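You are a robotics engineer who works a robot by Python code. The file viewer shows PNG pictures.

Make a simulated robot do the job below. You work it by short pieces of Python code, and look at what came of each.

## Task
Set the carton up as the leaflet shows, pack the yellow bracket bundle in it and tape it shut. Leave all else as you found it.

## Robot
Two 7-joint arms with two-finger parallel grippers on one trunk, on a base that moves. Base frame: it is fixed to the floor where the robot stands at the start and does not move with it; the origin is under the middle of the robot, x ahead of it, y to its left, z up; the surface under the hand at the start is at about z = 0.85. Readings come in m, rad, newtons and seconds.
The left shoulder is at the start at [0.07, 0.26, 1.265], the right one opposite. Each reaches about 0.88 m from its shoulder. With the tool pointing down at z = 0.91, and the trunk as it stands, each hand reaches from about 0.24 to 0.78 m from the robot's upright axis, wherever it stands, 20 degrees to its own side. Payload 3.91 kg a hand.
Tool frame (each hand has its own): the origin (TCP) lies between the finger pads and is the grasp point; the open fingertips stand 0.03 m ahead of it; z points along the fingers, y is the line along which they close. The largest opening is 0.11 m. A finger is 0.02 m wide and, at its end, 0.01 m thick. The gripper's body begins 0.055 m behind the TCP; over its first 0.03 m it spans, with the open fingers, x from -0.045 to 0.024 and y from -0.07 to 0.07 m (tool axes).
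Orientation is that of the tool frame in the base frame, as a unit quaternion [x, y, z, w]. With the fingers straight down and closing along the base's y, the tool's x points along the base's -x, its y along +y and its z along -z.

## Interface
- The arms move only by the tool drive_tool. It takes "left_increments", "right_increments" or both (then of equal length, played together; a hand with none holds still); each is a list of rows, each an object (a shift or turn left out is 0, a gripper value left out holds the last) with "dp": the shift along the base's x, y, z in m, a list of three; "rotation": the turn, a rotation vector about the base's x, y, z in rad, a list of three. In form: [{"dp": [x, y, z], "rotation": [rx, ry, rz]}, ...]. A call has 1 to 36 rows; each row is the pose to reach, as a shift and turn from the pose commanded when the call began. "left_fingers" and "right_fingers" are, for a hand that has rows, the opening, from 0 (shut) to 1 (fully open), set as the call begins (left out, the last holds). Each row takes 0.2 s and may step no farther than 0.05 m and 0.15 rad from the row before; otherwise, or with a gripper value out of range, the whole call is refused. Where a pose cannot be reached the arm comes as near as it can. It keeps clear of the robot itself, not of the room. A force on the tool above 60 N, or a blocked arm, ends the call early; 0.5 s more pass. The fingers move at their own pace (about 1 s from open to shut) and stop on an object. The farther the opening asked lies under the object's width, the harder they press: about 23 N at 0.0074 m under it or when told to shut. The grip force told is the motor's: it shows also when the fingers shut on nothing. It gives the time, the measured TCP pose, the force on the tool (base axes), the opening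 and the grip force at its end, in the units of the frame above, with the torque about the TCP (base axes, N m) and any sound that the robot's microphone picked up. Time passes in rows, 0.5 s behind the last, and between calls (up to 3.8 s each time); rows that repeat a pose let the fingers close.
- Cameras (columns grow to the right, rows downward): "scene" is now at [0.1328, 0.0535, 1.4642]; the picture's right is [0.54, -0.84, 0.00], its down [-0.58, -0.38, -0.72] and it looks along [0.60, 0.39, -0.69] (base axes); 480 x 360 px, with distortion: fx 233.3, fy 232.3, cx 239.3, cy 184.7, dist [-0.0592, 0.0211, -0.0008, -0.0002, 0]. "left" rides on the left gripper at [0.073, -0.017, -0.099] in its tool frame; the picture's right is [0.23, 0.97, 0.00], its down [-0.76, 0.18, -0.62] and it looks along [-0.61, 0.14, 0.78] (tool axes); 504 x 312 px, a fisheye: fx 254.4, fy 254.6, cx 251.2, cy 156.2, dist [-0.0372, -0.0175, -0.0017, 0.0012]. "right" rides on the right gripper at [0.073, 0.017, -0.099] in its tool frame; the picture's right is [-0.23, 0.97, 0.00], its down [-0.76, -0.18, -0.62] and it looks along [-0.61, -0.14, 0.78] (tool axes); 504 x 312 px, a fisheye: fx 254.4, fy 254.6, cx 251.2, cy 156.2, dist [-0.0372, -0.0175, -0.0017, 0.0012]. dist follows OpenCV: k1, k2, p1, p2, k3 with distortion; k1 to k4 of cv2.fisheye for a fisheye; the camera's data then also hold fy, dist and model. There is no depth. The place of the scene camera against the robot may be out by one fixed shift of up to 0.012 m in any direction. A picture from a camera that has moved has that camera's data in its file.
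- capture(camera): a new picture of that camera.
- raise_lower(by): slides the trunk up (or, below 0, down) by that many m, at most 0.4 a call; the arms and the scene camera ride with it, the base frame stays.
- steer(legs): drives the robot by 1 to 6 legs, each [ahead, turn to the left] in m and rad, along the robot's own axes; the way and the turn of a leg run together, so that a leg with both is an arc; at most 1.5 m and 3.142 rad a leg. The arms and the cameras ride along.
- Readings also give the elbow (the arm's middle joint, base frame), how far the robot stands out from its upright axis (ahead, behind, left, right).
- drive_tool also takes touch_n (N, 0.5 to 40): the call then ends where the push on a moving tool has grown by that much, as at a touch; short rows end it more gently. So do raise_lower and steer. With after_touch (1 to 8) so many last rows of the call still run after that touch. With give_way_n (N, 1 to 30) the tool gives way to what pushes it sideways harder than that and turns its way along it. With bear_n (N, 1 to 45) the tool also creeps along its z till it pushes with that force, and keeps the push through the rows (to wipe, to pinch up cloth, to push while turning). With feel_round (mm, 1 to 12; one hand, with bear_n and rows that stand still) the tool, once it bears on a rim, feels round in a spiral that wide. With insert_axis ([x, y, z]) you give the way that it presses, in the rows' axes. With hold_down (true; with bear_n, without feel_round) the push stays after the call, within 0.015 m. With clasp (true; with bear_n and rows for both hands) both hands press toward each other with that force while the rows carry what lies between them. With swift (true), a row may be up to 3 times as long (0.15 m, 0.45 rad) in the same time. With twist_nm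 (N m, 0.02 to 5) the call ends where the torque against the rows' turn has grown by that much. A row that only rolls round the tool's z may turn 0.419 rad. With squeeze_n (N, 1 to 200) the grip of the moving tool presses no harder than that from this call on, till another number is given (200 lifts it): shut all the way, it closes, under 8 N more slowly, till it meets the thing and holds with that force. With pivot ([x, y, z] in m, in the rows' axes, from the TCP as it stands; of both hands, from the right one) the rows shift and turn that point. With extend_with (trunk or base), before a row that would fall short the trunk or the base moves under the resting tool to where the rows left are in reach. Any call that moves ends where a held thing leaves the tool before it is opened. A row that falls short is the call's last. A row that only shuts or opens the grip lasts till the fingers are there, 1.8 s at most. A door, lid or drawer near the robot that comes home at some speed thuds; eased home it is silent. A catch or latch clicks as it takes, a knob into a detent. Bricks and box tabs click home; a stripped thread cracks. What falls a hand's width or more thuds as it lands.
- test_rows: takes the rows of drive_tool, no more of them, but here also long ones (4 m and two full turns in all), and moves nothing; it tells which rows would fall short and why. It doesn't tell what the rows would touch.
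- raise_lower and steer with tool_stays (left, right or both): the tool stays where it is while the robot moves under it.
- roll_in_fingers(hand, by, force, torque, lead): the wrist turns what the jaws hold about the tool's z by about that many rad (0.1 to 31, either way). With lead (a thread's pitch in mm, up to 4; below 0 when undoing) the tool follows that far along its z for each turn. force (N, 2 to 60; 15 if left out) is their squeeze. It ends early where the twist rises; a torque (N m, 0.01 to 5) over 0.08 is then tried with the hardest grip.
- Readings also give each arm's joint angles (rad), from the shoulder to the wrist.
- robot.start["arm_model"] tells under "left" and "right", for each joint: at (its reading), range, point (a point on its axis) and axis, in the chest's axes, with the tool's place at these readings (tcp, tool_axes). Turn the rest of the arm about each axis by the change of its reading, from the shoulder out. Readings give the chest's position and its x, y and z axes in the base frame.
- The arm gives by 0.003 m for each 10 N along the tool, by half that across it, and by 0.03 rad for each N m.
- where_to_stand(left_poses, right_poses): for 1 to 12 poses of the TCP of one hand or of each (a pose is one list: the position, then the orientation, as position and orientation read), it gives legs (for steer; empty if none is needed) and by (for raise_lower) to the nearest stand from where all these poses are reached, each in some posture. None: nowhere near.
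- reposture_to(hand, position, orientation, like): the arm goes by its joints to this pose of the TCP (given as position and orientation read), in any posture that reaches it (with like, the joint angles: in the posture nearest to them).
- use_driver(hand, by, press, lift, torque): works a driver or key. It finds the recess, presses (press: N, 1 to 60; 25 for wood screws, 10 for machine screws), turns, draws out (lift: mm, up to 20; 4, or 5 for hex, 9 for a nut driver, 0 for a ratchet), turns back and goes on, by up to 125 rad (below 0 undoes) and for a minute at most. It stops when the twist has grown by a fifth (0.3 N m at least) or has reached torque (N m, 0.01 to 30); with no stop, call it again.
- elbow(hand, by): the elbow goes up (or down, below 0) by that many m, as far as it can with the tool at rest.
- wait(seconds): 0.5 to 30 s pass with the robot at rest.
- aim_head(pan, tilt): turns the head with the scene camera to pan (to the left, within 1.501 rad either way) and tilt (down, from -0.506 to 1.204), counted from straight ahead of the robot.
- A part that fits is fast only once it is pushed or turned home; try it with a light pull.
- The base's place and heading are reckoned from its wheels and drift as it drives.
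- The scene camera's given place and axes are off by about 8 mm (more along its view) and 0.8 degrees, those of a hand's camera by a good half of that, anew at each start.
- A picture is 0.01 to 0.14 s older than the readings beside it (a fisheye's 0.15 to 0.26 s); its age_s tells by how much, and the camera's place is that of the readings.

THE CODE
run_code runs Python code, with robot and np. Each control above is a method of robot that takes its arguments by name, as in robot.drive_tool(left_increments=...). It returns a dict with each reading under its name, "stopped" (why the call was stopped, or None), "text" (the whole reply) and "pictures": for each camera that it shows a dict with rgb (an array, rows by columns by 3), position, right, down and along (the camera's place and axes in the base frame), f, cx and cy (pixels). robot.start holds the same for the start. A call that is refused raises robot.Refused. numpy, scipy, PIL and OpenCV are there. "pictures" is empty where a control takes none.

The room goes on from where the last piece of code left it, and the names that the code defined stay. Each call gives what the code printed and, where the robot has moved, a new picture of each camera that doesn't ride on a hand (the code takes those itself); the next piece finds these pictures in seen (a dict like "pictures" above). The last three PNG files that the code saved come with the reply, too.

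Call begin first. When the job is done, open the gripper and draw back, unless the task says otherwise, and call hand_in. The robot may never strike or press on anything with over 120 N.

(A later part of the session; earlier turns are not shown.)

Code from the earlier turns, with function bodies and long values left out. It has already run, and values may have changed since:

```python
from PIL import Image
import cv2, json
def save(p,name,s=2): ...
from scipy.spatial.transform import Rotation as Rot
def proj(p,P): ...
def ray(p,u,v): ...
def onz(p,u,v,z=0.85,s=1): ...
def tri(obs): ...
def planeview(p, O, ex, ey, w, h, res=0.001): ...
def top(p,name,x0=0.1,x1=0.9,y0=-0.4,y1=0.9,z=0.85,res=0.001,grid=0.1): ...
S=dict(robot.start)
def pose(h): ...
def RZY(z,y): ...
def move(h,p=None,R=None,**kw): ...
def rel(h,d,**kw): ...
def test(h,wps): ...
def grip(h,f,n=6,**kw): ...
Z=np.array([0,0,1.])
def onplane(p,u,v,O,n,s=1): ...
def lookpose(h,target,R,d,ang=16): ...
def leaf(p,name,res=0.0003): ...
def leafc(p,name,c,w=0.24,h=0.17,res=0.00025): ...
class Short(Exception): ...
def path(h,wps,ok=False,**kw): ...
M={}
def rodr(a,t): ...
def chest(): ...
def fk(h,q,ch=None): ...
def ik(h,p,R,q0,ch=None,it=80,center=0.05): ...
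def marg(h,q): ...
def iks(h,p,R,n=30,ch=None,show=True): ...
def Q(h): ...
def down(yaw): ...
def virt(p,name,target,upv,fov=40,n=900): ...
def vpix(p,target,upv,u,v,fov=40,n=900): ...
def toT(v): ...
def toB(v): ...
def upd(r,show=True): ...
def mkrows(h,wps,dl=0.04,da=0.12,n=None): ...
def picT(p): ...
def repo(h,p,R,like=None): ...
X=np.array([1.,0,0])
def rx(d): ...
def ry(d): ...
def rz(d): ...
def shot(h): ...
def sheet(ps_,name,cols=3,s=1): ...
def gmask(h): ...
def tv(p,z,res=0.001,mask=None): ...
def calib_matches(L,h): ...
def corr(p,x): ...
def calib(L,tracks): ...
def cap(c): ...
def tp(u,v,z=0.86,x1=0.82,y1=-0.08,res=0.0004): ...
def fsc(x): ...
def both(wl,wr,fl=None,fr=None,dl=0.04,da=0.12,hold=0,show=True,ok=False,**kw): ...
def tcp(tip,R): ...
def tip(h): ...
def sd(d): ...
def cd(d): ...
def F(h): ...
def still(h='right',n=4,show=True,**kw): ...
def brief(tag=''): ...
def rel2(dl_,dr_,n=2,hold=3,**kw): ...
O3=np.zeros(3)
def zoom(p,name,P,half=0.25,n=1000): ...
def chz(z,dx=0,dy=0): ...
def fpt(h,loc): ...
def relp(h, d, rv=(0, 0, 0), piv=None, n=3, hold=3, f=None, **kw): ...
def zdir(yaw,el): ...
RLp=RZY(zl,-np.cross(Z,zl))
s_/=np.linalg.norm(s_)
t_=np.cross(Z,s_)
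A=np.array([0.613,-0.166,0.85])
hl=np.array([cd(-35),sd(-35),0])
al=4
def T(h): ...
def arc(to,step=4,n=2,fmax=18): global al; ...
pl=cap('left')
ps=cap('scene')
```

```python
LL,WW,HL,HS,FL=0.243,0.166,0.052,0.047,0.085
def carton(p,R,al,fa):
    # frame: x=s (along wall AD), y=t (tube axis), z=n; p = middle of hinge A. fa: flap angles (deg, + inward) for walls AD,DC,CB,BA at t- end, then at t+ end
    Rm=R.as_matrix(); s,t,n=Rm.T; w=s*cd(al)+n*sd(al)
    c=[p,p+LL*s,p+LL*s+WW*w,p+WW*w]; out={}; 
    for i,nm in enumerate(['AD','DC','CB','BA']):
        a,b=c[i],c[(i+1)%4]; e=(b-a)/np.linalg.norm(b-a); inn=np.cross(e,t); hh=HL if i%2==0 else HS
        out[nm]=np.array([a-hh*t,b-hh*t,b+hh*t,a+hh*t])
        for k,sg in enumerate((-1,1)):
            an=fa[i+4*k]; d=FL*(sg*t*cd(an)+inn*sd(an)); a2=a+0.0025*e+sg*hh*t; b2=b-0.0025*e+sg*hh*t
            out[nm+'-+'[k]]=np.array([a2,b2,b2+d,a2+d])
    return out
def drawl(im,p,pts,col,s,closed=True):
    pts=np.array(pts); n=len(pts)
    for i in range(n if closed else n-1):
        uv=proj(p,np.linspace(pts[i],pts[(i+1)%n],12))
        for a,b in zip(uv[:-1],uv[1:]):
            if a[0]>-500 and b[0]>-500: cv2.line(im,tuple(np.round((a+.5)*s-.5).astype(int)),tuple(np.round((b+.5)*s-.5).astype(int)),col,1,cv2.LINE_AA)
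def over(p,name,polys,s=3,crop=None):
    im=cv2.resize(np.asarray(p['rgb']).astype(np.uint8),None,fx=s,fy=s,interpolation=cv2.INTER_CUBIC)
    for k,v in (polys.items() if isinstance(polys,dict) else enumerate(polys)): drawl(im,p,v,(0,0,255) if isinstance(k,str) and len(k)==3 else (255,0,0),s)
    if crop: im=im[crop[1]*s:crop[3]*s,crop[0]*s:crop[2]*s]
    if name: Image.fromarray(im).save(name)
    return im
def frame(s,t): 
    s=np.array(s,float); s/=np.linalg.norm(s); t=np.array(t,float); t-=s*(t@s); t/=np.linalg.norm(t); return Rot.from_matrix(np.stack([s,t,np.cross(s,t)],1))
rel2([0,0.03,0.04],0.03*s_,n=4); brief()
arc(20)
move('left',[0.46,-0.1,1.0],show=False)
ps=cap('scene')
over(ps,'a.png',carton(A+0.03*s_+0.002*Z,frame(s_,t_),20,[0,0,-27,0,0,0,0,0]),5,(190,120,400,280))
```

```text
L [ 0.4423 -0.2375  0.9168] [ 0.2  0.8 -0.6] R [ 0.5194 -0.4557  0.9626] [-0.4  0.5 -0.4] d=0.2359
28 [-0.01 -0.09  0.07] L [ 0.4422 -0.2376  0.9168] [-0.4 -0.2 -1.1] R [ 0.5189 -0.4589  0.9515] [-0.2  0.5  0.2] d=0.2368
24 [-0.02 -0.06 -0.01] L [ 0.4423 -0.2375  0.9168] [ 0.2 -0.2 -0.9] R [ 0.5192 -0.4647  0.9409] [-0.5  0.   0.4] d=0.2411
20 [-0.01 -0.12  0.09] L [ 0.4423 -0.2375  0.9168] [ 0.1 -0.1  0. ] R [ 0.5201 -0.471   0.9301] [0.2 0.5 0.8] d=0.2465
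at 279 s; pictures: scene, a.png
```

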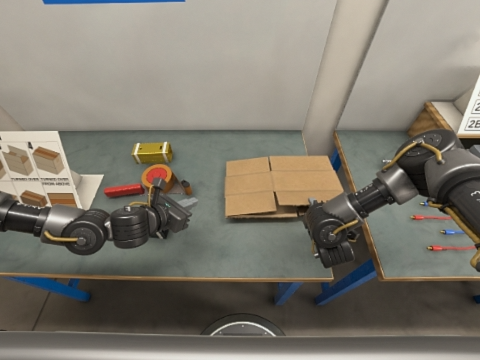

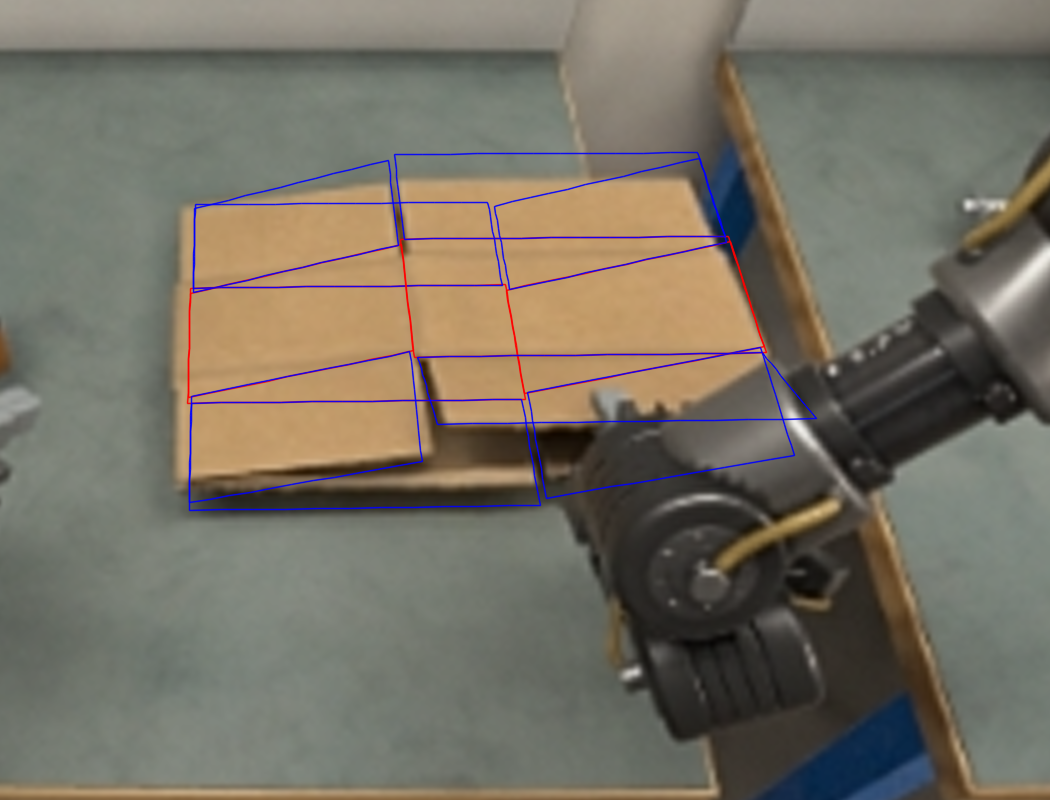

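```python
arc(10,step=5)
RL=RZY(s_*sd(32)-Z*cd(32),t_)
A=np.array([0.613,-0.196,0.85])
Pl=A-0.06*t_-0.025*s_+0.03*Z
print(Q('left')); iks('left',tcp(Pl-0.03*Z,RL),RL,n=10)
Rm=Rot.from_rotvec((RL*RLp.inv()).as_rotvec()/2)*RLp; print((RL*RLp.inv()).as_rotvec(),(RL*RLp.inv()).magnitude())
test('left',[([0.5,-0.12,1.03],Rm),(tcp(Pl+0.1*Z,RL),RL),(tcp(Pl-0.03*Z,RL),RL)])
```

```text
15 [-0.01 -0.13  0.08] L [ 0.4796 -0.1141  0.982 ] [-1.  -0.7 -0.6] R [ 0.52   -0.4739  0.9165] [ 0.1  0.9 -0.4] d=0.3679
10 [ 0.02 -0.24  0.17] L [ 0.4795 -0.1138  0.982 ] [ 0.4 -0.6 -0.1] R [ 0.5209 -0.4773  0.9039] [-0.3  0.   0. ] d=0.3741
[ 1.143  0.822 -2.121  2.166  0.391 -0.798 -1.979]
[ 1.03  0.38 -1.52  1.13 -0.85  0.07  0.64] marg 0.61 elbow [0.37 0.11 1.19]
[ 0.53 -0.33  0.68  1.11 -0.95 -1.65 -1.03] marg 0.07 elbow [ 0.27 -0.1   1.08]
[ 1.32 -0.36  2.27  1.03  1.16 -0.23  2.33] marg 0.04 elbow [ 0.41 -0.11  1.27]
[-0.8573  1.5695  1.7185] 2.4802723382216367
every row is in reach
at 281 s; pictures: scene
```

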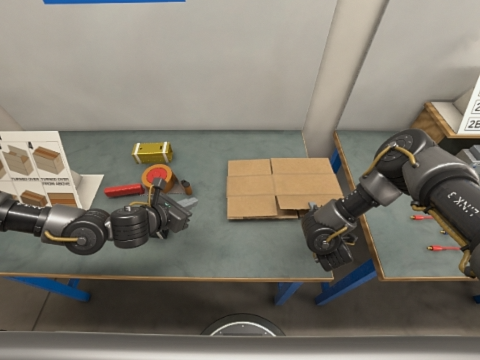

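```python
path('left',[([0.5,-0.12,1.03],Rm),(tcp(Pl+0.1*Z,RL),RL)],f=0.8,show=False,da=0.14)
move('left',tcp(Pl,RL),RL,hold=3); print(Q('left'))
pl=cap('left'); top(pl,'a.png',0.42,0.8,-0.35,-0.1,z=0.856,res=0.0004,grid=0.025); save(pl,'b.png')
```

```text
t=286.6 stop=None
 l p=[ 0.5513 -0.1588  0.9049] F=[-0.2  0.6  1. ] T=[ 0.   -0.04  0.02] op=0.0879 gf=0.0
 r p=[ 0.4941 -0.4777  0.9168] F=[-0.5  0.7  0.4] T=[-0.03 -0.16 -0.05] op=0.0029 gf=23.1
[ 1.236  0.407 -1.878  1.292 -0.625  0.169  0.906]
at 287 s; pictures: scene, a.png, b.png
```

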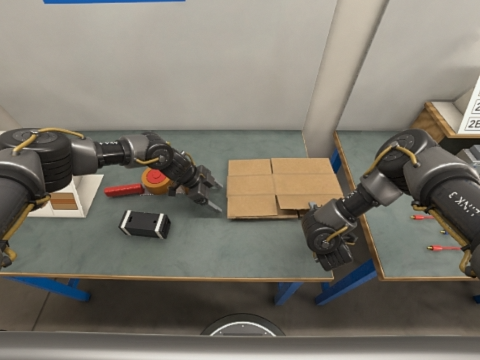

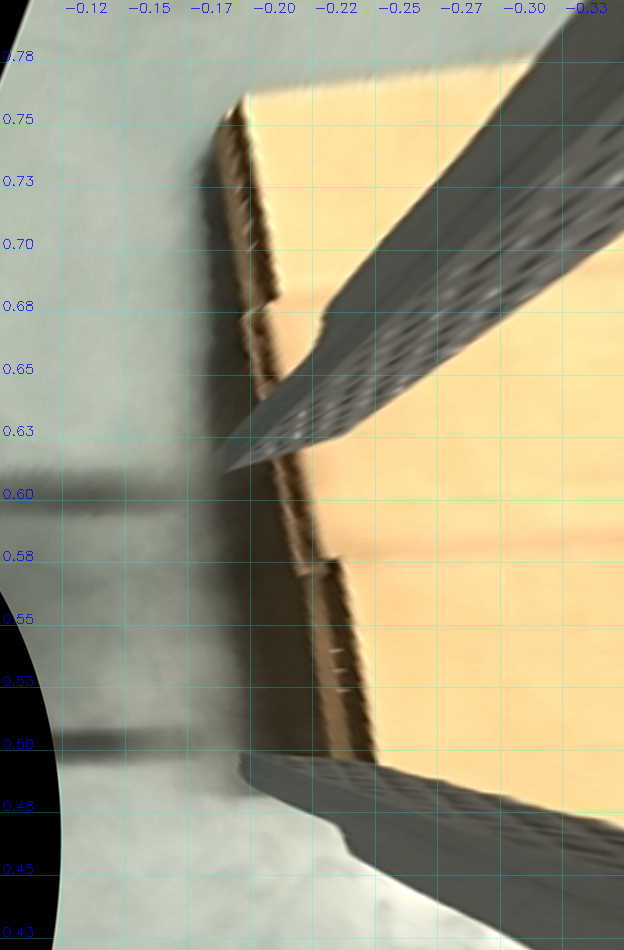

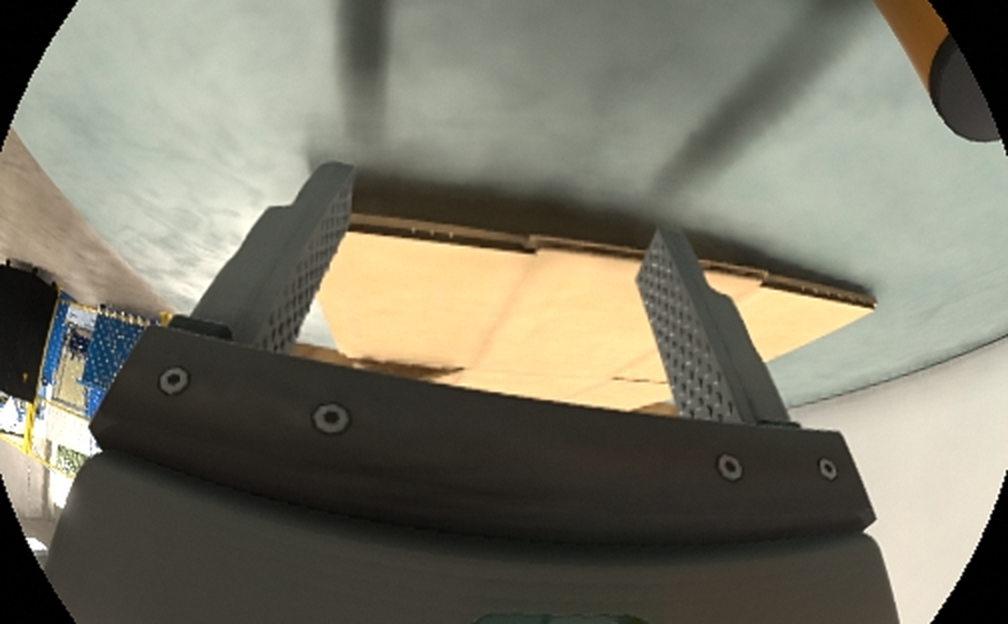

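```python
arc(6,step=4)
move('left',tcp([0.556,-0.194,0.885],RL),RL,show=False)
ims=[]
for i in range(16):
    rel2([0,0,-0.004 if i<4 else -0.002],O3,n=1); brief()
    if i==3: ims.append(cap('left'))
    if F('left')[2]>6: break
ims.append(cap('left')); sheet(ims,'a.png',2,1.5)
```

```text
6 [ 0.01 -0.25  0.17] L [ 0.552  -0.1748  0.8796] [-1.5 -0.1 -0.3] R [ 0.5192 -0.4786  0.8899] [-0.2  1.3  1.2] d=0.3057
 L [ 0.5579 -0.1944  0.8808] [0.2 0.5 0. ] R [ 0.5208 -0.4789  0.8915] [-0.4 -0.1  0.4] d=0.2872
 L [ 0.5575 -0.1937  0.877 ] [-0.5  0.3 -0.9] R [ 0.5208 -0.4787  0.8916] [1.  0.7 0.6] d=0.2877
 L [ 0.5547 -0.1925  0.8734] [-1.2  0.5  0.4] R [ 0.5209 -0.4788  0.8915] [-0.3 -0.9  0.7] d=0.2888
 L [ 0.5566 -0.1928  0.8692] [-0.3  0.8  0.2] R [ 0.5209 -0.4788  0.8915] [-0.8 -1.   1.4] d=0.2890
 L [ 0.5562 -0.1933  0.8666] [0.  0.3 0.1] R [ 0.5209 -0.4787  0.8916] [ 1.2  0.1 -0.4] d=0.2887
 L [ 0.5566 -0.1935  0.8662] [-0.  -0.1 -0.6] R [ 0.5208 -0.4789  0.8915] [-0.4 -0.2 -0.2] d=0.2888
 L [ 0.5566 -0.1936  0.8638] [-0.1  0.1 -0.4] R [ 0.5208 -0.4787  0.8916] [ 1.4  0.6 -0.1] d=0.2887
 L [ 0.5572 -0.1933  0.8609] [ 0.5 -0.1  0.3] R [ 0.5209 -0.4788  0.8915] [-0.5 -0.2 -0.1] d=0.2895
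 L [ 0.5571 -0.1931  0.8596] [-0.7 -0.4  0.4] R [ 0.5209 -0.4792  0.8912] [ 0.6  0.4 -0.4] d=0.2901
 L [ 0.5558 -0.193   0.8565] [0.6 0.6 1.5] R [ 0.5203 -0.4793  0.8915] [-0.6 -0.6  0.1] d=0.2906
 L [ 0.5561 -0.1929  0.8547] [0.1 1.8 3.4] R [ 0.5204 -0.4796  0.892 ] [-0.4 -0.7 -0.4] d=0.2913
 L [ 0.5562 -0.1928  0.8547] [0.3 1.6 5.5] R [ 0.5199 -0.4792  0.8903] [-0.1 -2.   1. ] d=0.2909
 L [ 0.5561 -0.193   0.8548] [-2.3  2.3 10.2] R [ 0.5196 -0.479   0.8905] [-0.6 -2.3  0.7] d=0.2905
at 302 s; pictures: scene, a.png
```

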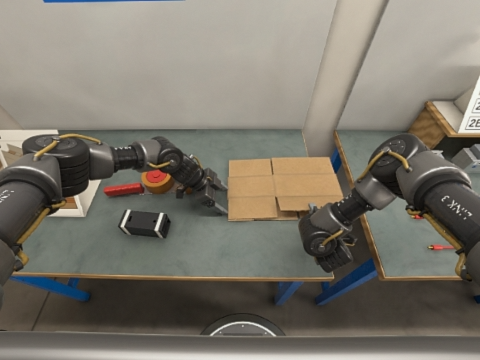

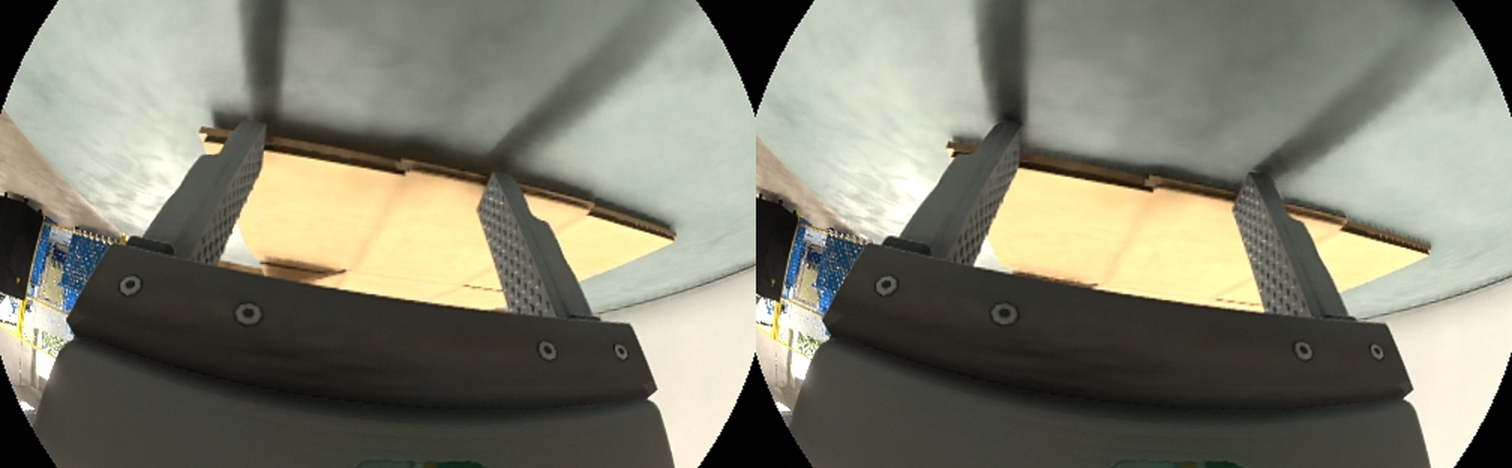

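```python
rel2([0,0,0.001],-0.002*s_); brief()
arc(30,step=4)
a1=cap('left')
arc(50,step=5)
sheet([a1,cap('left')],'b.png',2,1.5)
ps=cap('scene'); A=np.array([0.615,-0.196,0.852])
over(ps,'a.png',carton(A,frame(s_,t_),50,[0,0,-27,0,0,0,0,0]),5,(190,120,400,280))
```

```text
L [ 0.5562 -0.1929  0.8548] [0.2 2.6 7.1] R [ 0.5193 -0.4783  0.8912] [-0.8 -3.1  0.1] d=0.2900
10 [-0.44 -0.19 -0.29] L [ 0.5562 -0.1928  0.8548] [0.8 2.5 7.6] R [ 0.5198 -0.4757  0.9024] [-0.5 -4.4  0.4] d=0.2891
14 [-0.49 -0.25 -0.29] L [ 0.5562 -0.1926  0.8548] [0.2 2.2 8.1] R [ 0.5199 -0.4716  0.9148] [-0.3 -3.9  0.1] d=0.2877
18 [-0.38 -0.19 -0.16] L [ 0.5562 -0.1925  0.8548] [0.4 2.1 6.3] R [ 0.5183 -0.4705  0.9257] [-1.7 -5.4  1.2] d=0.2894
22 [-0.43 -0.23 -0.23] L [ 0.5555 -0.1919  0.8546] [1.  3.9 6.2] R [ 0.5186 -0.4654  0.9366] [-2.6 -5.1  0.8] d=0.2879
26 [-0.38 -0.24 -0.18] L [ 0.5556 -0.1918  0.8546] [1.  3.3 8. ] R [ 0.5186 -0.4618  0.9473] [-1.1 -5.1  0.1] d=0.2879
30 [-0.34 -0.3  -0.19] L [ 0.5556 -0.1916  0.8546] [1.7 2.9 7.8] R [ 0.5187 -0.4579  0.9575] [-1.4 -7.1  1.9] d=0.2878
35 [-0.4  -0.29 -0.21] L [ 0.5557 -0.1916  0.8546] [1.8 4.1 6.9] R [ 0.5187 -0.4501  0.9703] [-2.  -6.1  2.8] d=0.2856
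40 [-0.54 -0.38 -0.36] L [ 0.5565 -0.1909  0.8554] [1.2 3.9 7.4] R [ 0.5178 -0.4403  0.9828] [-1.8 -6.3  2.2] d=0.2827
45 [-0.47 -0.45 -0.34] L [ 0.5582 -0.1892  0.8558] [2.1 6.1 7.6] R [ 0.5164 -0.4311  0.9934] [-2.7 -7.6  3.4] d=0.2814
50 [-0.31 -0.54 -0.09] L [ 0.5569 -0.1911  0.8563] [0.8 7.4 9.5] R [ 0.5157 -0.4204  1.005 ] [-2.  -6.3  4.5] d=0.2763
at 321 s; pictures: scene, b.png, a.png
```

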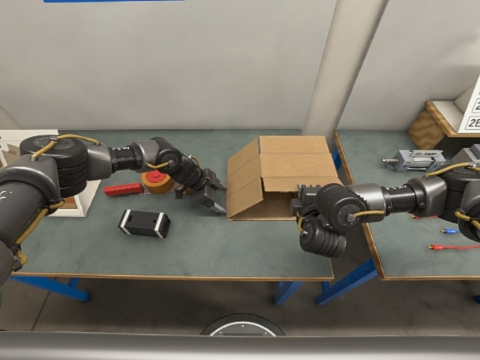

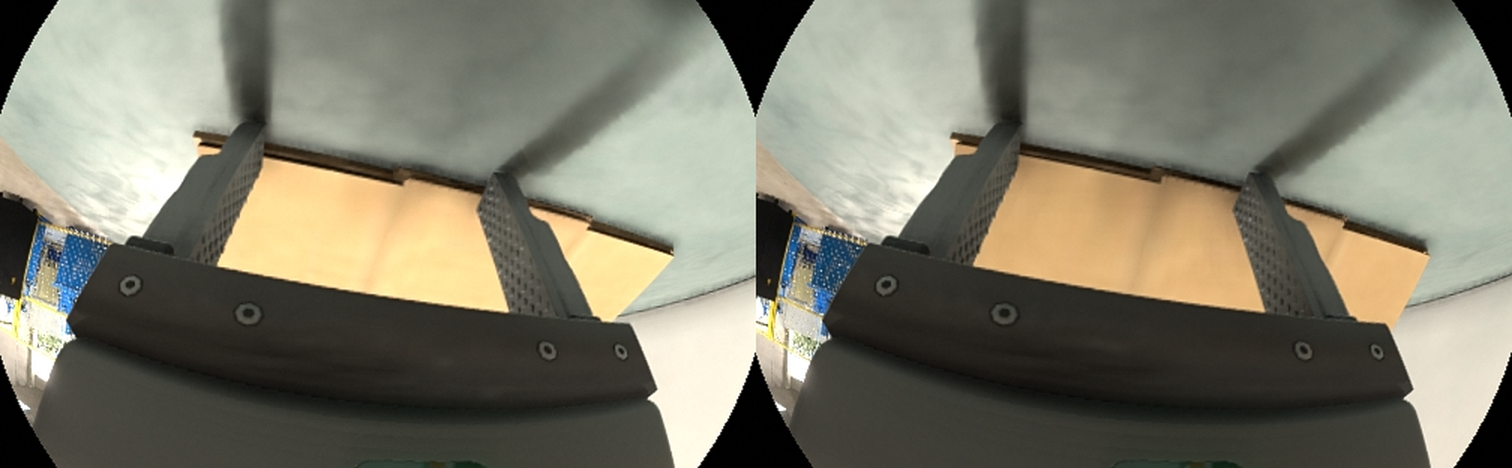

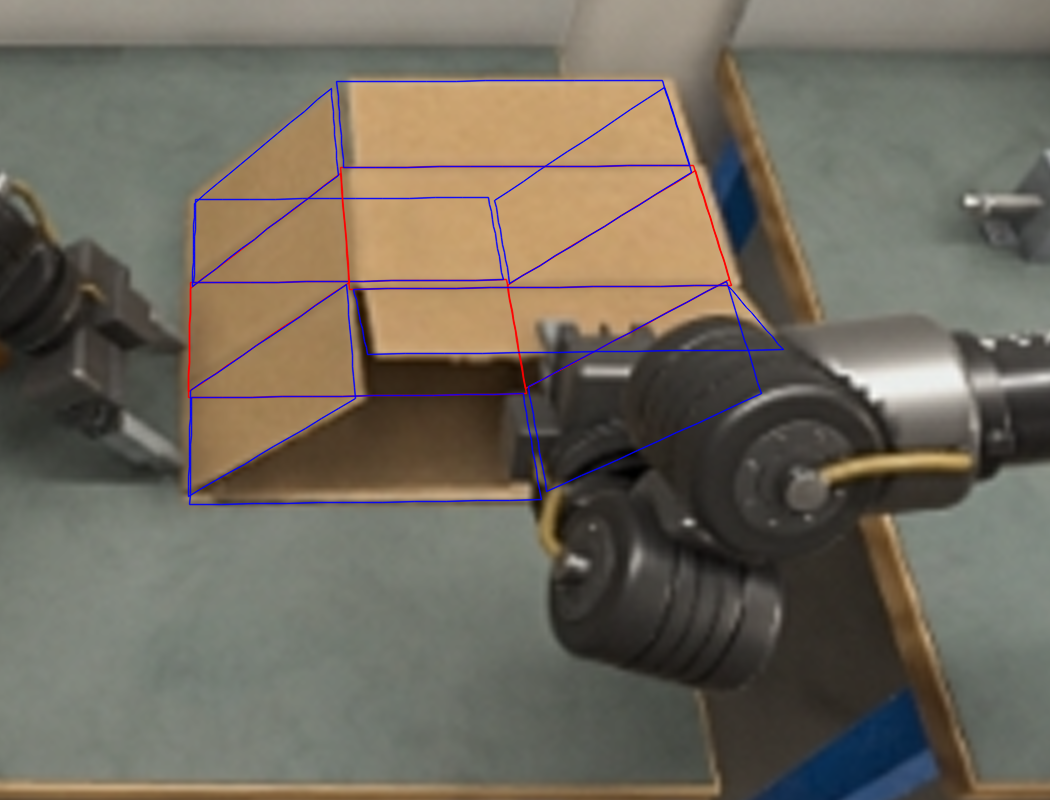

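```python
def arc2(to,step=5,frad=3.5,n=2):
    global al
    while abs(al-to)>1e-6:
        a2=al+np.clip(to-al,-step,step); rad=cd(al)*s_+sd(al)*Z
        d=0.166*((cd(a2)-cd(al))*s_+(sd(a2)-sd(al))*Z)+rad*np.clip((F('right')@rad-frad)*0.0003,-0.002,0.002)
        rel2(O3,d,n=n); al=a2; rad=cd(al)*s_+sd(al)*Z; tg=-sd(al)*s_+cd(al)*Z
        brief('%.0f rad %.1f tan %.1f %s'%(al,F('right')@rad,F('right')@tg,T('right')))
        if np.linalg.norm(F('right'))>18: break
arc2(85)
ps=cap('scene')
over(ps,'a.png',carton(A,frame(s_,t_),85,[0,0,-27,0,0,0,0,0]),5,(190,100,400,280)); print(Q('right'))
save(cap('left'),'b.png')
```

```text
55 rad 6.9 tan -3.5 [-0.36 -0.51 -0.18] L [ 0.557  -0.1906  0.8564] [0.4 8.  9.5] R [ 0.5156 -0.4087  1.0135] [-2.1 -6.9  3.6] d=0.2719
60 rad 6.1 tan -2.6 [-0.39 -0.53 -0.26] L [ 0.5576 -0.1886  0.8555] [-1.1  7.1  9.5] R [ 0.5146 -0.3967  1.0227] [-1.2 -5.4  4. ] d=0.2704
65 rad 5.7 tan -2.3 [-0.38 -0.52 -0.3 ] L [ 0.5578 -0.1883  0.8555] [ 0.4  7.6 10.4] R [ 0.514  -0.3846  1.0307] [-1.5 -4.6  4.2] d=0.2668
70 rad 6.2 tan -1.6 [-0.37 -0.54 -0.33] L [ 0.5579 -0.1881  0.8555] [-0.9  7.7 10.2] R [ 0.5135 -0.3715  1.0372] [-1.9 -3.7  5.3] d=0.2620
75 rad 4.3 tan -1.9 [-0.36 -0.56 -0.38] L [ 0.5579 -0.1882  0.8555] [-1.8  8.2 10. ] R [ 0.5136 -0.3573  1.0416] [ 0.1 -2.9  3.7] d=0.2552
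80 rad 5.5 tan -1.9 [-0.4  -0.61 -0.36] L [ 0.5579 -0.1882  0.8554] [ 0.4  8.3 10.5] R [ 0.5118 -0.3426  1.0449] [-1.2 -2.9  5.1] d=0.2487
85 rad 4.8 tan -1.1 [-0.32 -0.61 -0.24] L [ 0.5556 -0.1912  0.8557] [-0.7  4.8  8.4] R [ 0.513  -0.3273  1.0473] [-1.4 -1.6  4.7] d=0.2388
[ 0.888  0.344 -1.456  2.121 -0.822 -1.852  0.705]
at 328 s; pictures: scene, a.png, b.png
```

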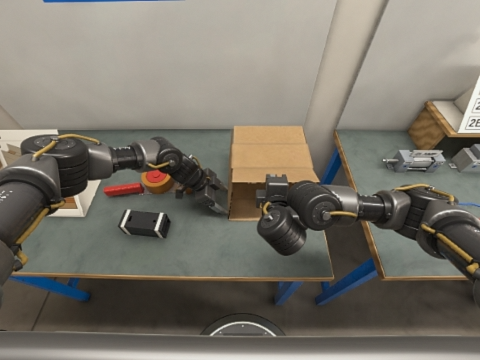

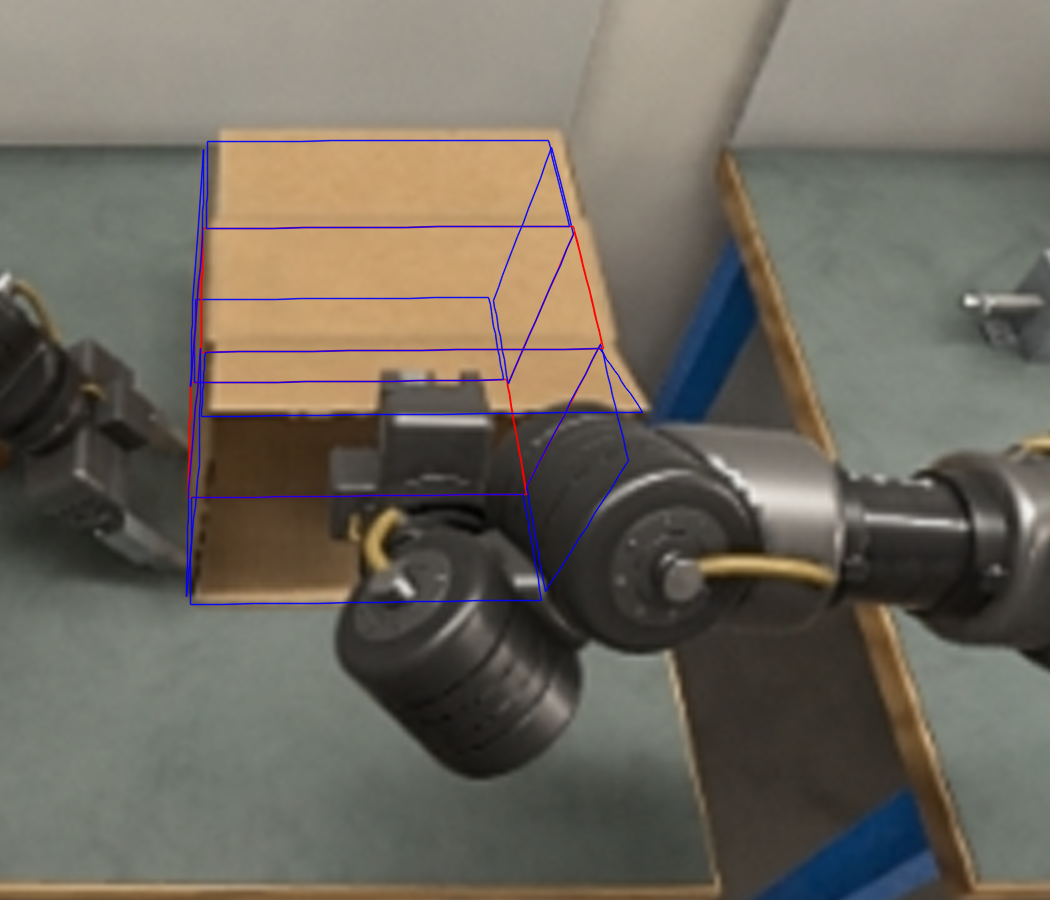

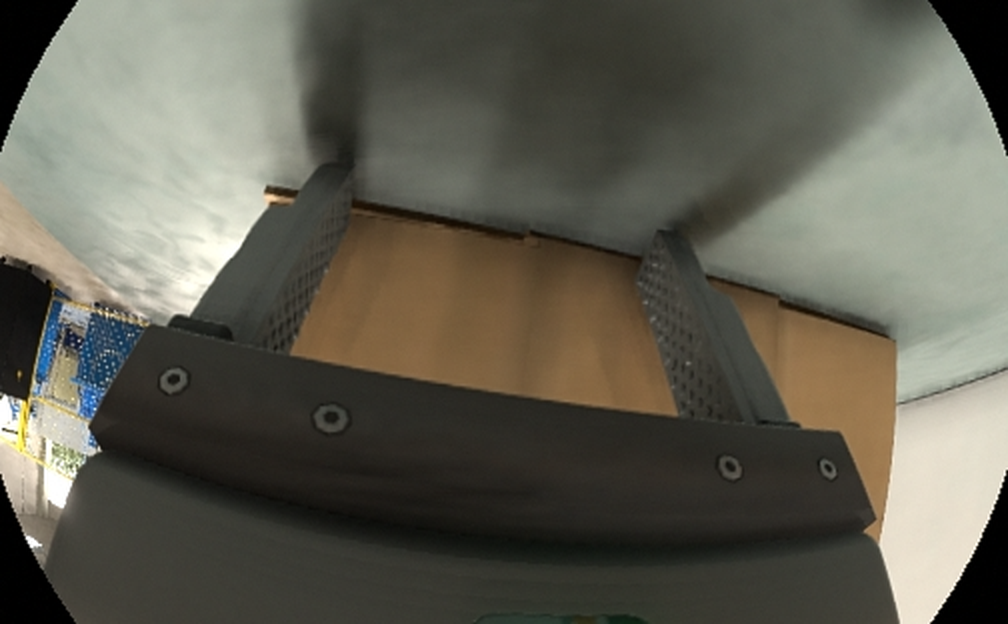

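```python
rel2(O3,[0,0,-0.001]); 
rel2(-0.02*s_+0.02*Z,O3,n=3); brief()
path('left',[([0.53,-0.1,1.0],None),([0.5,0.05,1.08],None)],show=False)
arc2(120,frad=7)
ps=cap('scene')
over(ps,'a.png',carton(A,frame(s_,t_),117,[0,0,-27,0,0,0,0,0]),5,(170,100,380,280)); print(Q('right'))
```

```text
L [ 0.5551 -0.1725  0.8721] [0.3 0.4 0.5] R [ 0.5127 -0.3279  1.0472] [-2.3 -1.8  7.3] d=0.2379
90 rad 7.8 tan -1.3 [-0.32 -0.76 -0.19] L [0.5003 0.0327 1.0545] [-1.  -0.1 -0.6] R [ 0.5125 -0.3141  1.0472] [-0.3 -1.3  7.8] d=0.3471
95 rad 5.7 tan -1.2 [-0.37 -0.68 -0.29] L [0.5006 0.0327 1.0546] [-0.   0.7 -0.1] R [ 0.5106 -0.2992  1.0462] [-0.3 -0.7  5.8] d=0.3322
100 rad 7.3 tan -1.2 [-0.34 -0.72 -0.18] L [0.5003 0.0327 1.0547] [-0.3 -0.6  0.1] R [ 0.5124 -0.2845  1.0447] [-0.3  0.1  7.4] d=0.3176
105 rad 6.6 tan -1.5 [-0.34 -0.68 -0.17] L [0.5005 0.0329 1.0546] [-1.1 -0.4 -0.4] R [ 0.5113 -0.2708  1.0428] [-0.1  0.3  6.8] d=0.3041
110 rad 5.2 tan -0.0 [-0.23 -0.67 -0.13] L [0.5005 0.0331 1.0545] [-0.1  0.3  0.3] R [ 0.5104 -0.2562  1.0381] [-1.1  1.7  4.9] d=0.2899
115 rad 6.3 tan -0.5 [-0.29 -0.72 -0.08] L [0.5005 0.0331 1.0545] [-0.1  0.6 -0.5] R [ 0.5102 -0.2426  1.0316] [-0.9  2.2  5.9] d=0.2768
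120 rad 5.6 tan -1.0 [-0.23 -0.62  0.05] L [0.5005 0.0331 1.0545] [-0.7 -0.3 -0.7] R [ 0.5092 -0.2299  1.025 ] [0.3 1.9 5.3] d=0.2648
[ 0.922  0.08  -1.566  1.864 -0.791 -1.869  0.773]
at 342 s; pictures: scene, a.png
```

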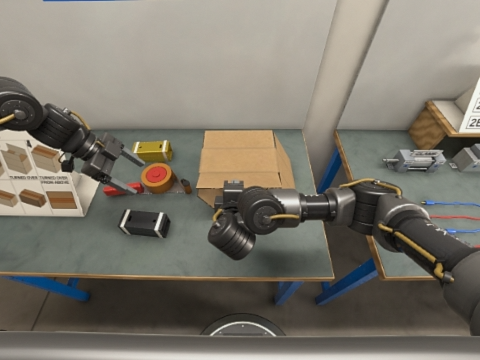

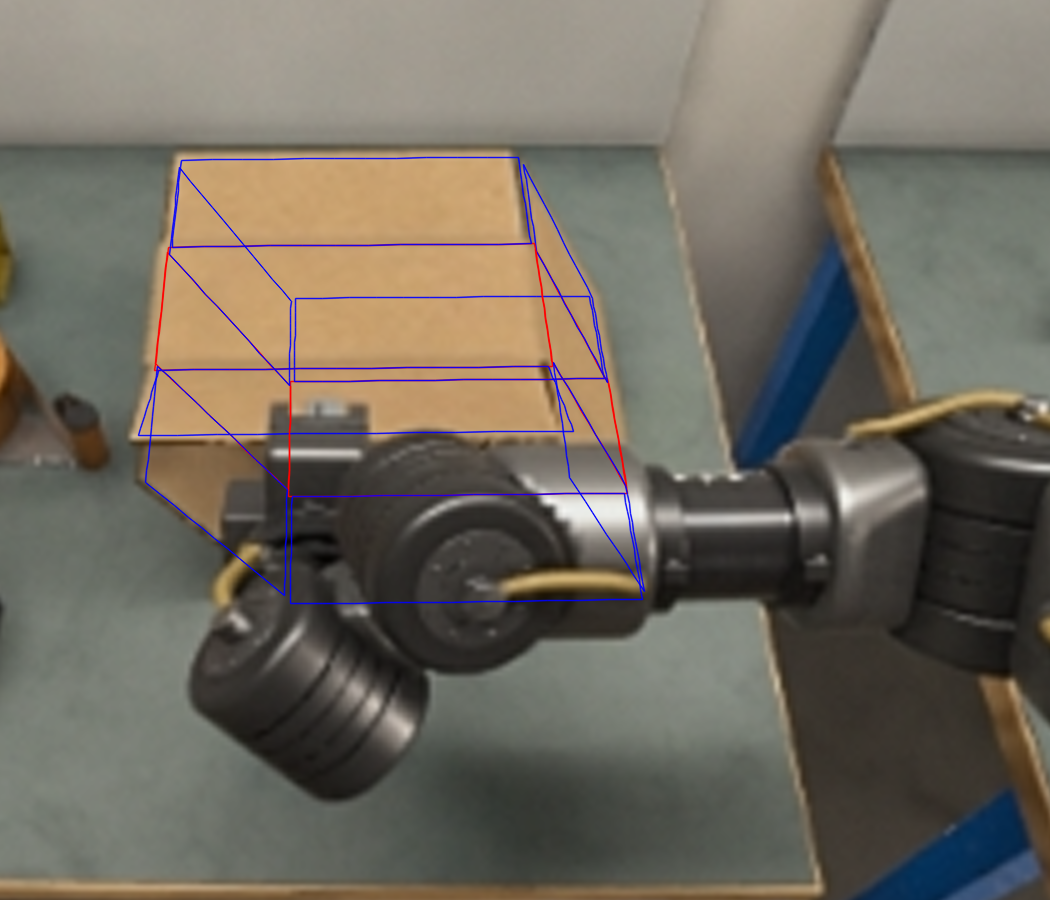

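```python
arc2(95,frad=3)
p0,R0=pose('right'); zt=R0.apply([0,0,1]); print(p0,zt,Q('right'))
def standpose(psi,cx,cy,lift,beta):
    Rp=ry(psi); c=np.array([cx,cy,0.85+lift+0.137*sd(psi)+0.085*cd(psi)])
    hp=c+Rp.apply([-0.052,0,0.085]); R=ry(psi+beta)*RZY(X,-Z)
    return hp-0.085*R.apply([0,0,1]),R
print(standpose(0,0.615,-0.30,0,27))
q=Q('right')
for psi,cx in((0,0.615),(15,0.6),(30,0.58),(45,0.555),(60,0.53),(75,0.51),(90,0.49)):
    p,R=standpose(psi,cx,-0.31,0.02,20 if psi==0 else 12); q,e_,pts=ik('right',p,R,q); print(psi,p,np.round(q,2),'%.4f %.2f'%(e_,marg('right',q)))
```

```text
115 rad 4.9 tan 0.3 [-0.2  -0.53  0.19] L [0.5011 0.0337 1.0533] [-0.   1.2 -0.3] R [ 0.5091 -0.2418  1.0304] [0.9 2.3 4.3] d=0.2766
110 rad 4.1 tan -0.8 [-0.21 -0.61  0.24] L [0.501  0.0335 1.0533] [ 0.4 -1.3  0.3] R [ 0.5091 -0.2541  1.0362] [0.2 0.7 4.1] d=0.2882
105 rad 4.1 tan -0.3 [-0.25 -0.53  0.17] L [0.5008 0.0338 1.0533] [-0.   0.2  0.6] R [ 0.5111 -0.2674  1.0418] [-0.3  0.8  4. ] d=0.3016
100 rad 4.4 tan 0.6 [-0.27 -0.65  0.17] L [0.5009 0.0335 1.0534] [ 0.  -0.7 -0.3] R [ 0.5109 -0.2831  1.0449] [-0.2  1.4  4.2] d=0.3168
95 rad 5.9 tan 0.9 [-0.26 -0.58  0.18] L [0.5006 0.0337 1.0534] [0.1 0.6 0.8] R [ 0.5118 -0.2964  1.0479] [-1.4  1.4  5.8] d=0.3303
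[ 0.4847 -0.2968  1.0608] [ 0.9034  0.0149 -0.4286] [ 0.894  0.269 -1.466  2.073 -0.791 -1.864  0.674]
(array([ 0.4873, -0.3   ,  1.0586]), Rotation.from_matrix(array([[ 0.   , -0.454,  0.891],
                            [-1.   ,  0.   ,  0.   ],
                            [ 0.   , -0.891, -0.454]])))
0 [ 0.4831 -0.31    1.0691] [ 0.99  0.28 -1.63  2.1  -0.75 -1.93  0.78] 0.0001 0.07
15 [ 0.496  -0.31    1.1217] [ 0.85  0.3  -1.27  2.19 -0.53 -1.89  0.23] 0.0001 0.12
30 [ 0.5143 -0.31    1.1686] [ 0.78  0.18 -1.02  2.18  0.1  -1.98 -0.62] 0.0100 0.03
45 [ 0.532  -0.31    1.1951] [ 0.8   0.01 -0.78  2.05  0.26 -1.98 -1.  ] 0.1196 0.03
60 [ 0.5513 -0.31    1.1995] [ 0.83 -0.15 -0.54  1.85  0.2  -1.98 -1.16] 0.1982 0.03
75 [ 0.5742 -0.31    1.1814] [ 0.89 -0.24 -0.36  1.57  0.14 -1.98 -1.24] 0.2233 0.03
90 [ 0.5927 -0.31    1.1421] [ 0.95 -0.3  -0.2   1.21  0.09 -1.98 -1.27] 0.2036 0.03
at 347 s; pictures: scene
```

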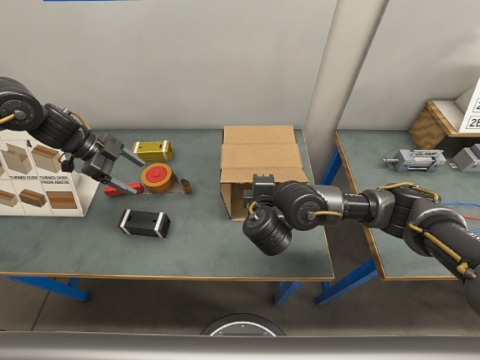

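```python
def family(h,p,R,q0,ch=None,step=0.08,N=60):
    # all postures on the self-motion curve through (near) q0
    q,e,pts=ik(h,p,R,q0,ch,center=0)
    if e>0.002: return []
    out=[(q,pts[3])]
    for sg in(1,-1):
        qq=q.copy(); prev=None; side=[]
        for i in range(N):
            x,Rx,pts,axs=fk(h,qq,ch); J=np.r_[np.cross(axs,x-pts).T,axs.T]; nv=np.linalg.svd(J)[2][-1]
            nv=nv*(sg*np.sign(nv[2]+1e-9) if prev is None else np.sign(nv@prev)); prev=nv
            qn=qq+step*nv
            if marg(h,qn)<0.03: break
            qq,e,pts=ik(h,p,R,qn,ch,center=0,it=8)
            if e>0.002: break
            side.append((qq,pts[3]))
        out=out+side if sg==1 else side[::-1]+out
    return out
def best(h,p,R,q0,ch=None,show=True):
    f=family(h,p,R,q0,ch)
    if not f:
        o=iks(h,p,R,n=10,ch=ch,show=False)
        if not o:
            if show: print('  none')
            return None
        f=family(h,p,R,o[0][0],ch); print('  (jump)',end='')
    m=[marg(h,a) for a,b in f]; i=int(np.argmax(m))
    if show: print('  best',np.round(f[i][0],2),'m %.2f'%m[i],'elb z %.2f'%f[i][1][2],'range %.2f..%.2f'%(f[0][1][2],f[-1][1][2]))
    return f[i][0]
q=Q('right'); W=[]
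for psi,cx in((0,0.615),(15,0.6),(30,0.58),(45,0.555),(60,0.53),(75,0.51),(90,0.49)):
    p,R=standpose(psi,cx,-0.31,0.02,20 if psi==0 else 12); print(psi,end=''); q=best('right',p,R,q); W.append((p,R))
test('right',W)
```

```text
0  best [ 1.33  0.18 -2.16  2.11 -0.01 -1.91  0.6 ] m 0.10 elb z 1.27 range 1.32..1.12
15  best [ 1.15  0.33 -1.72  2.2   0.01 -1.88  0.14] m 0.13 elb z 1.22 range 1.37..1.04
30  (jump)  best [ 2.09 -0.18 -2.23  2.15 -1.24 -0.58  2.35] m 0.22 elb z 1.54 range 1.58..1.51
45  best [ 2.16 -0.01 -2.16  2.   -1.03 -0.22  1.95] m 0.39 elb z 1.57 range 1.62..1.50
60  best [ 2.1   0.06 -2.09  1.76 -1.04  0.12  1.68] m 0.43 elb z 1.55 range 1.61..1.48
75  best [ 2.02  0.01 -2.15  1.43 -1.05  0.47  1.44] m 0.41 elb z 1.52 range 1.57..1.46
90  best [ 1.85 -0.15 -2.29  0.94 -1.2   0.85  1.09] m 0.25 elb z 1.46 range 1.49..1.43
right hand would fall short: row 2, 3, 4, 5, 6, 7 (row 2: the arm would meet the robot's body; short by 0.02 m and 0.052 rad; another posture of the arm reaches the last pose; with extend_with the robot looks for a place from which the rows are in reach)
at 347 s; pictures: scene
```

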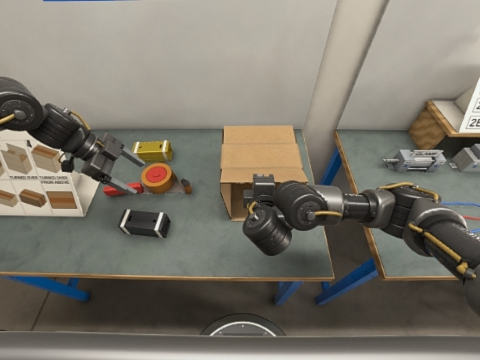

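```python
def standpose(psi,yaw,cx,cy,lift,beta):
    Rp=rz(yaw)*ry(psi); c=np.array([cx,cy,0.85+lift+0.137*sd(psi)+0.085*cd(psi)])
    hp=c+Rp.apply([-0.052,0,0.085]); R=rz(yaw)*ry(psi+beta)*RZY(X,-Z)
    return hp-0.085*R.apply([0,0,1]),R
for plan in ([(0,2,0.615,-0.305,0.01,22),(5,25,0.6,-0.31,0.02,15),(20,45,0.57,-0.31,0.02,12),(45,55,0.54,-0.31,0.02,12),(70,50,0.52,-0.31,0.02,12),(90,40,0.5,-0.31,0.02,12),(90,0,0.48,-0.31,0.02,12)],):
    W=[standpose(*a) for a in plan]; q=Q('right')
    for a,(p,R) in zip(plan,W): print(a[:2],end=''); q=best('right',p,R,q)
    test('right',W)
```

```text
(0, 2)  best [ 1.33  0.2  -2.16  2.11 -0.02 -1.85  0.59] m 0.16 elb z 1.27 range 1.32..1.08
(5, 25)  best [ 1.59  0.15 -2.37  2.27 -1.29 -1.69  1.94] m 0.18 elb z 1.36 range 1.39..1.34
(20, 45)  (jump)  best [ 0.66  0.6  -0.56  2.27 -1.2  -0.71  0.04] m 0.24 elb z 1.13 range 1.44..1.10
(45, 55)  best [ 1.81  0.51 -1.75  2.03 -0.94 -0.15  0.56] m 0.49 elb z 1.45 range 1.59..1.34
(70, 50)  best [ 2.01  0.04 -2.03  1.54 -1.02  0.37  0.68] m 0.44 elb z 1.52 range 1.59..1.46
(90, 40)  none
(90, 0)Traceback (most recent call last):
  File "code57", line 20, in best
    f=family(h,p,R,q0,ch)
  File "code57", line 4, in family
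    q,e,pts=ik(h,p,R,q0,ch,center=0)
            ~~^^^^^^^^^^^^^^^^^^^^^^
  File "code10", line 20, in ik
    x,Rx,pts,axs=fk(h,q,ch)
                 ~~^^^^^^^^
  File "code10", line 15, in fk
    Ri=rodr(m['ax'][i],q[i]-m['at'][i]); t=t+R@(m['pt'][i]-Ri@m['pt'][i]); R=R@Ri
                       ~^^^
IndexError: too many indices for array: array is 0-dimensional, but 1 were indexed
at 347 s; pictures: none, as the robot has not moved
```

```python
plan=[(0,2,0.615,-0.305,0.01,22),(5,22,0.61,-0.32,0.02,16),(20,40,0.59,-0.34,0.02,12),(45,40,0.55,-0.34,0.02,12),(70,20,0.51,-0.33,0.02,12),(90,0,0.48,-0.31,0.02,12)]
W=[standpose(*a) for a in plan]; q=Q('right')
for a,(p,R) in zip(plan,W): print(a[:2],end=''); q=best('right',p,R,q)
for k in(2,3,4,6): test('right',W[:k])
```

```text
(0, 2)  best [ 1.33  0.2  -2.16  2.11 -0.02 -1.85  0.59] m 0.16 elb z 1.27 range 1.32..1.08
(5, 22)  best [ 1.59  0.19 -2.32  2.26 -1.23 -1.64  1.85] m 0.24 elb z 1.36 range 1.40..1.33
(20, 40)  (jump)  best [ 0.65  0.62 -0.53  2.26 -1.19 -0.74  0.06] m 0.26 elb z 1.14 range 1.44..1.11
(45, 40)  best [ 1.84  0.52 -1.77  2.08 -1.03 -0.27  0.86] m 0.43 elb z 1.46 range 1.60..1.36
(70, 20)  best [ 2.06  0.08 -2.12  1.62 -0.99  0.33  1.21] m 0.45 elb z 1.54 range 1.59..1.46
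(90, 0)  best [ 1.87 -0.12 -2.25  1.03 -1.19  0.8   1.14] m 0.28 elb z 1.46 range 1.50..1.44
every row is in reach
right hand would fall short: row 4, 5 (row 4: joint 3, 5 at its end (1 is at the shoulder); short by 0.016 m and 0.087 rad; another posture of the arm reaches the last pose; with extend_with the robot looks for a place from which the rows are in reach)
right hand would fall short: row 4, 5, 6, 7 (row 4: joint 3, 5 at its end (1 is at the shoulder); short by 0.016 m and 0.087 rad; another posture of the arm reaches the last pose; with extend_with the robot looks for a place from which the rows are in reach)
right hand would fall short: row 4, 5, 6, 7, 8, 9, 10, 11 (row 4: joint 3, 5 at its end (1 is at the shoulder); short by 0.016 m and 0.087 rad; another posture of the arm reaches the last pose; with extend_with the robot looks for a place from which the rows are in reach)
at 347 s; pictures: scene
```

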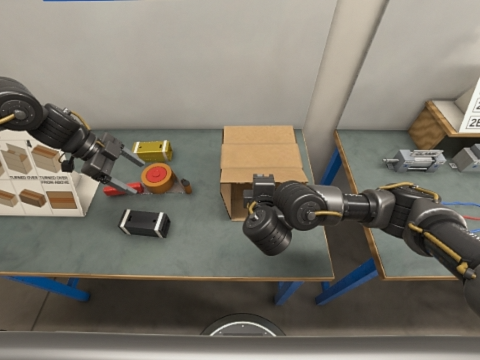

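```python
import heapq,time
def interp(W,dl=0.03,da=0.12):
    out=[W[0]]
    for (p0,R0),(p1,R1) in zip(W[:-1],W[1:]):
        p0=np.array(p0,float);p1=np.array(p1,float); rv=(R1*R0.inv()).as_rotvec(); k=max(1,int(np.ceil(max(np.linalg.norm(p1-p0)/dl,np.linalg.norm(rv)/da))))
        out+=[(p0+(p1-p0)*j/k,Rot.from_rotvec(rv*j/k)*R0) for j in range(1,k+1)]
    return out
def plan_q(h,W,q0,ch=None,dq=0.35,free_start=False):
    nodes=[]; prev=[q0]
    for p,R in W:
        cur=[]
        for s in (prev[::6]+[prev[-1]]):
            q,e,_=ik(h,p,R,s,ch,center=0,it=15)
            if e>0.002 or any(np.abs(q-c).max()<0.12 for c in cur): continue
            cur+=[a for a,b in family(h,p,R,q,ch,step=0.1)]
        if not cur: print('dead end at',len(nodes),'of',len(W)); return None
        nodes.append(np.array(cur)); prev=cur
    rg=M[h]['rg']; pen=[0.02/np.clip(np.minimum(n-rg[:,0],rg[:,1]-n).min(1),0.02,0.5)**1.5 for n in nodes]
    D={}; pq=[(0 if free_start else 3*np.abs(n-q0).max(),0,i,None) for i,n in enumerate(nodes[0]) if free_start or np.abs(n-q0).max()<0.15]; heapq.heapify(pq)
    while pq:
        c,k,i,par=heapq.heappop(pq)
        if (k,i) in D: continue
        D[(k,i)]=par
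        if k==len(W)-1:
            out=[]; n=(k,i)
            while n: out.append((n[0],nodes[n[0]][n[1]])); n=D[n]
            return out[::-1]
        for k2,lim in((k,0.15),(k+1,dq)):
            d=np.abs(nodes[k2]-nodes[k][i]).max(1)
            for j in np.where(d<lim)[0]:
                if (k2,j) not in D: heapq.heappush(pq,(c+d[j]+2*d[j]**2+pen[k2][j],k2,int(j),(k,i)))
    print('no connection; got to',max(k for k,i in D),'of',len(W)); return None
t0=time.time()
plan=[(0,2,0.615,-0.305,0.015,22),(0,22,0.61,-0.32,0.02,16),(15,45,0.59,-0.34,0.02,12),(45,40,0.55,-0.34,0.02,12),(70,20,0.51,-0.33,0.02,12),(90,0,0.48,-0.31,0.02,12)]
W=interp([pose('right')]+[standpose(*a) for a in plan]); sol=plan_q('right',W,Q('right')); print(time.time()-t0)
for k,q in sol or []: print(k,np.round(q,2),'%.2f'%marg('right',q),np.round(fk('right',q)[2][3],2))
```

```text
dead end at 7 of 25
0.37204718589782715
at 347 s; pictures: none, as the robot has not moved
```

```python
end=[(70,15,0.51,-0.33,0.02,12),(90,0,0.48,-0.31,0.02,12)]
cands=[[(0,2,0.615,-0.305,0.015,22),(15,5,0.62,-0.32,0.02,16),(30,20,0.6,-0.34,0.02,12),(50,25,0.55,-0.34,0.02,12)],
[(0,2,0.615,-0.305,0.015,22),(15,15,0.64,-0.32,0.02,16),(30,30,0.62,-0.34,0.02,12),(50,25,0.55,-0.34,0.02,12)],
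[(0,2,0.615,-0.305,0.015,22),(15,0,0.68,-0.32,0.02,16),(30,0,0.68,-0.34,0.02,12),(50,10,0.58,-0.34,0.02,12)],
[(0,2,0.615,-0.305,0.015,22),(5,15,0.68,-0.32,0.02,16),(20,35,0.66,-0.34,0.02,12),(50,30,0.57,-0.34,0.02,12)]]
sols=[]
for c in cands:
    W=interp([pose('right')]+[standpose(*a) for a in c+end],0.02,0.08); sol=plan_q('right',W,Q('right')); sols.append((W,sol))
    if sol: print('ok',min(marg('right',q) for k,q in sol),len(sol))
    test('right',[standpose(*a) for a in c+end])
```

```text
dead end at 12 of 27
right hand would fall short: row 6, 7, 8, 9, 10 (row 6: joint 6 at its end (1 is at the shoulder); short by 0.02 m and 0.192 rad; another posture of the arm reaches the last pose; with extend_with the robot looks for a place from which the rows are in reach)
dead end at 13 of 28
right hand would fall short: row 6, 7, 8, 9, 10 (row 6: joint 6 at its end (1 is at the shoulder); short by 0.025 m and 0.192 rad; another posture of the arm reaches the last pose; with extend_with the robot looks for a place from which the rows are in reach)
dead end at 13 of 27
right hand would fall short: row 6, 7, 8, 9, 10 (row 6: joint 6 at its end (1 is at the shoulder); short by 0.02 m and 0.157 rad; another posture of the arm reaches the last pose; with extend_with the robot looks for a place from which the rows are in reach)
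dead end at 6 of 31
right hand would fall short: row 3, 4, 5 (row 3: joint 3 at its end (1 is at the shoulder); short by 0.036 m and 0.209 rad; another posture of the arm reaches the last pose; with extend_with the robot looks for a place from which the rows are in reach)
at 347 s; pictures: scene
```

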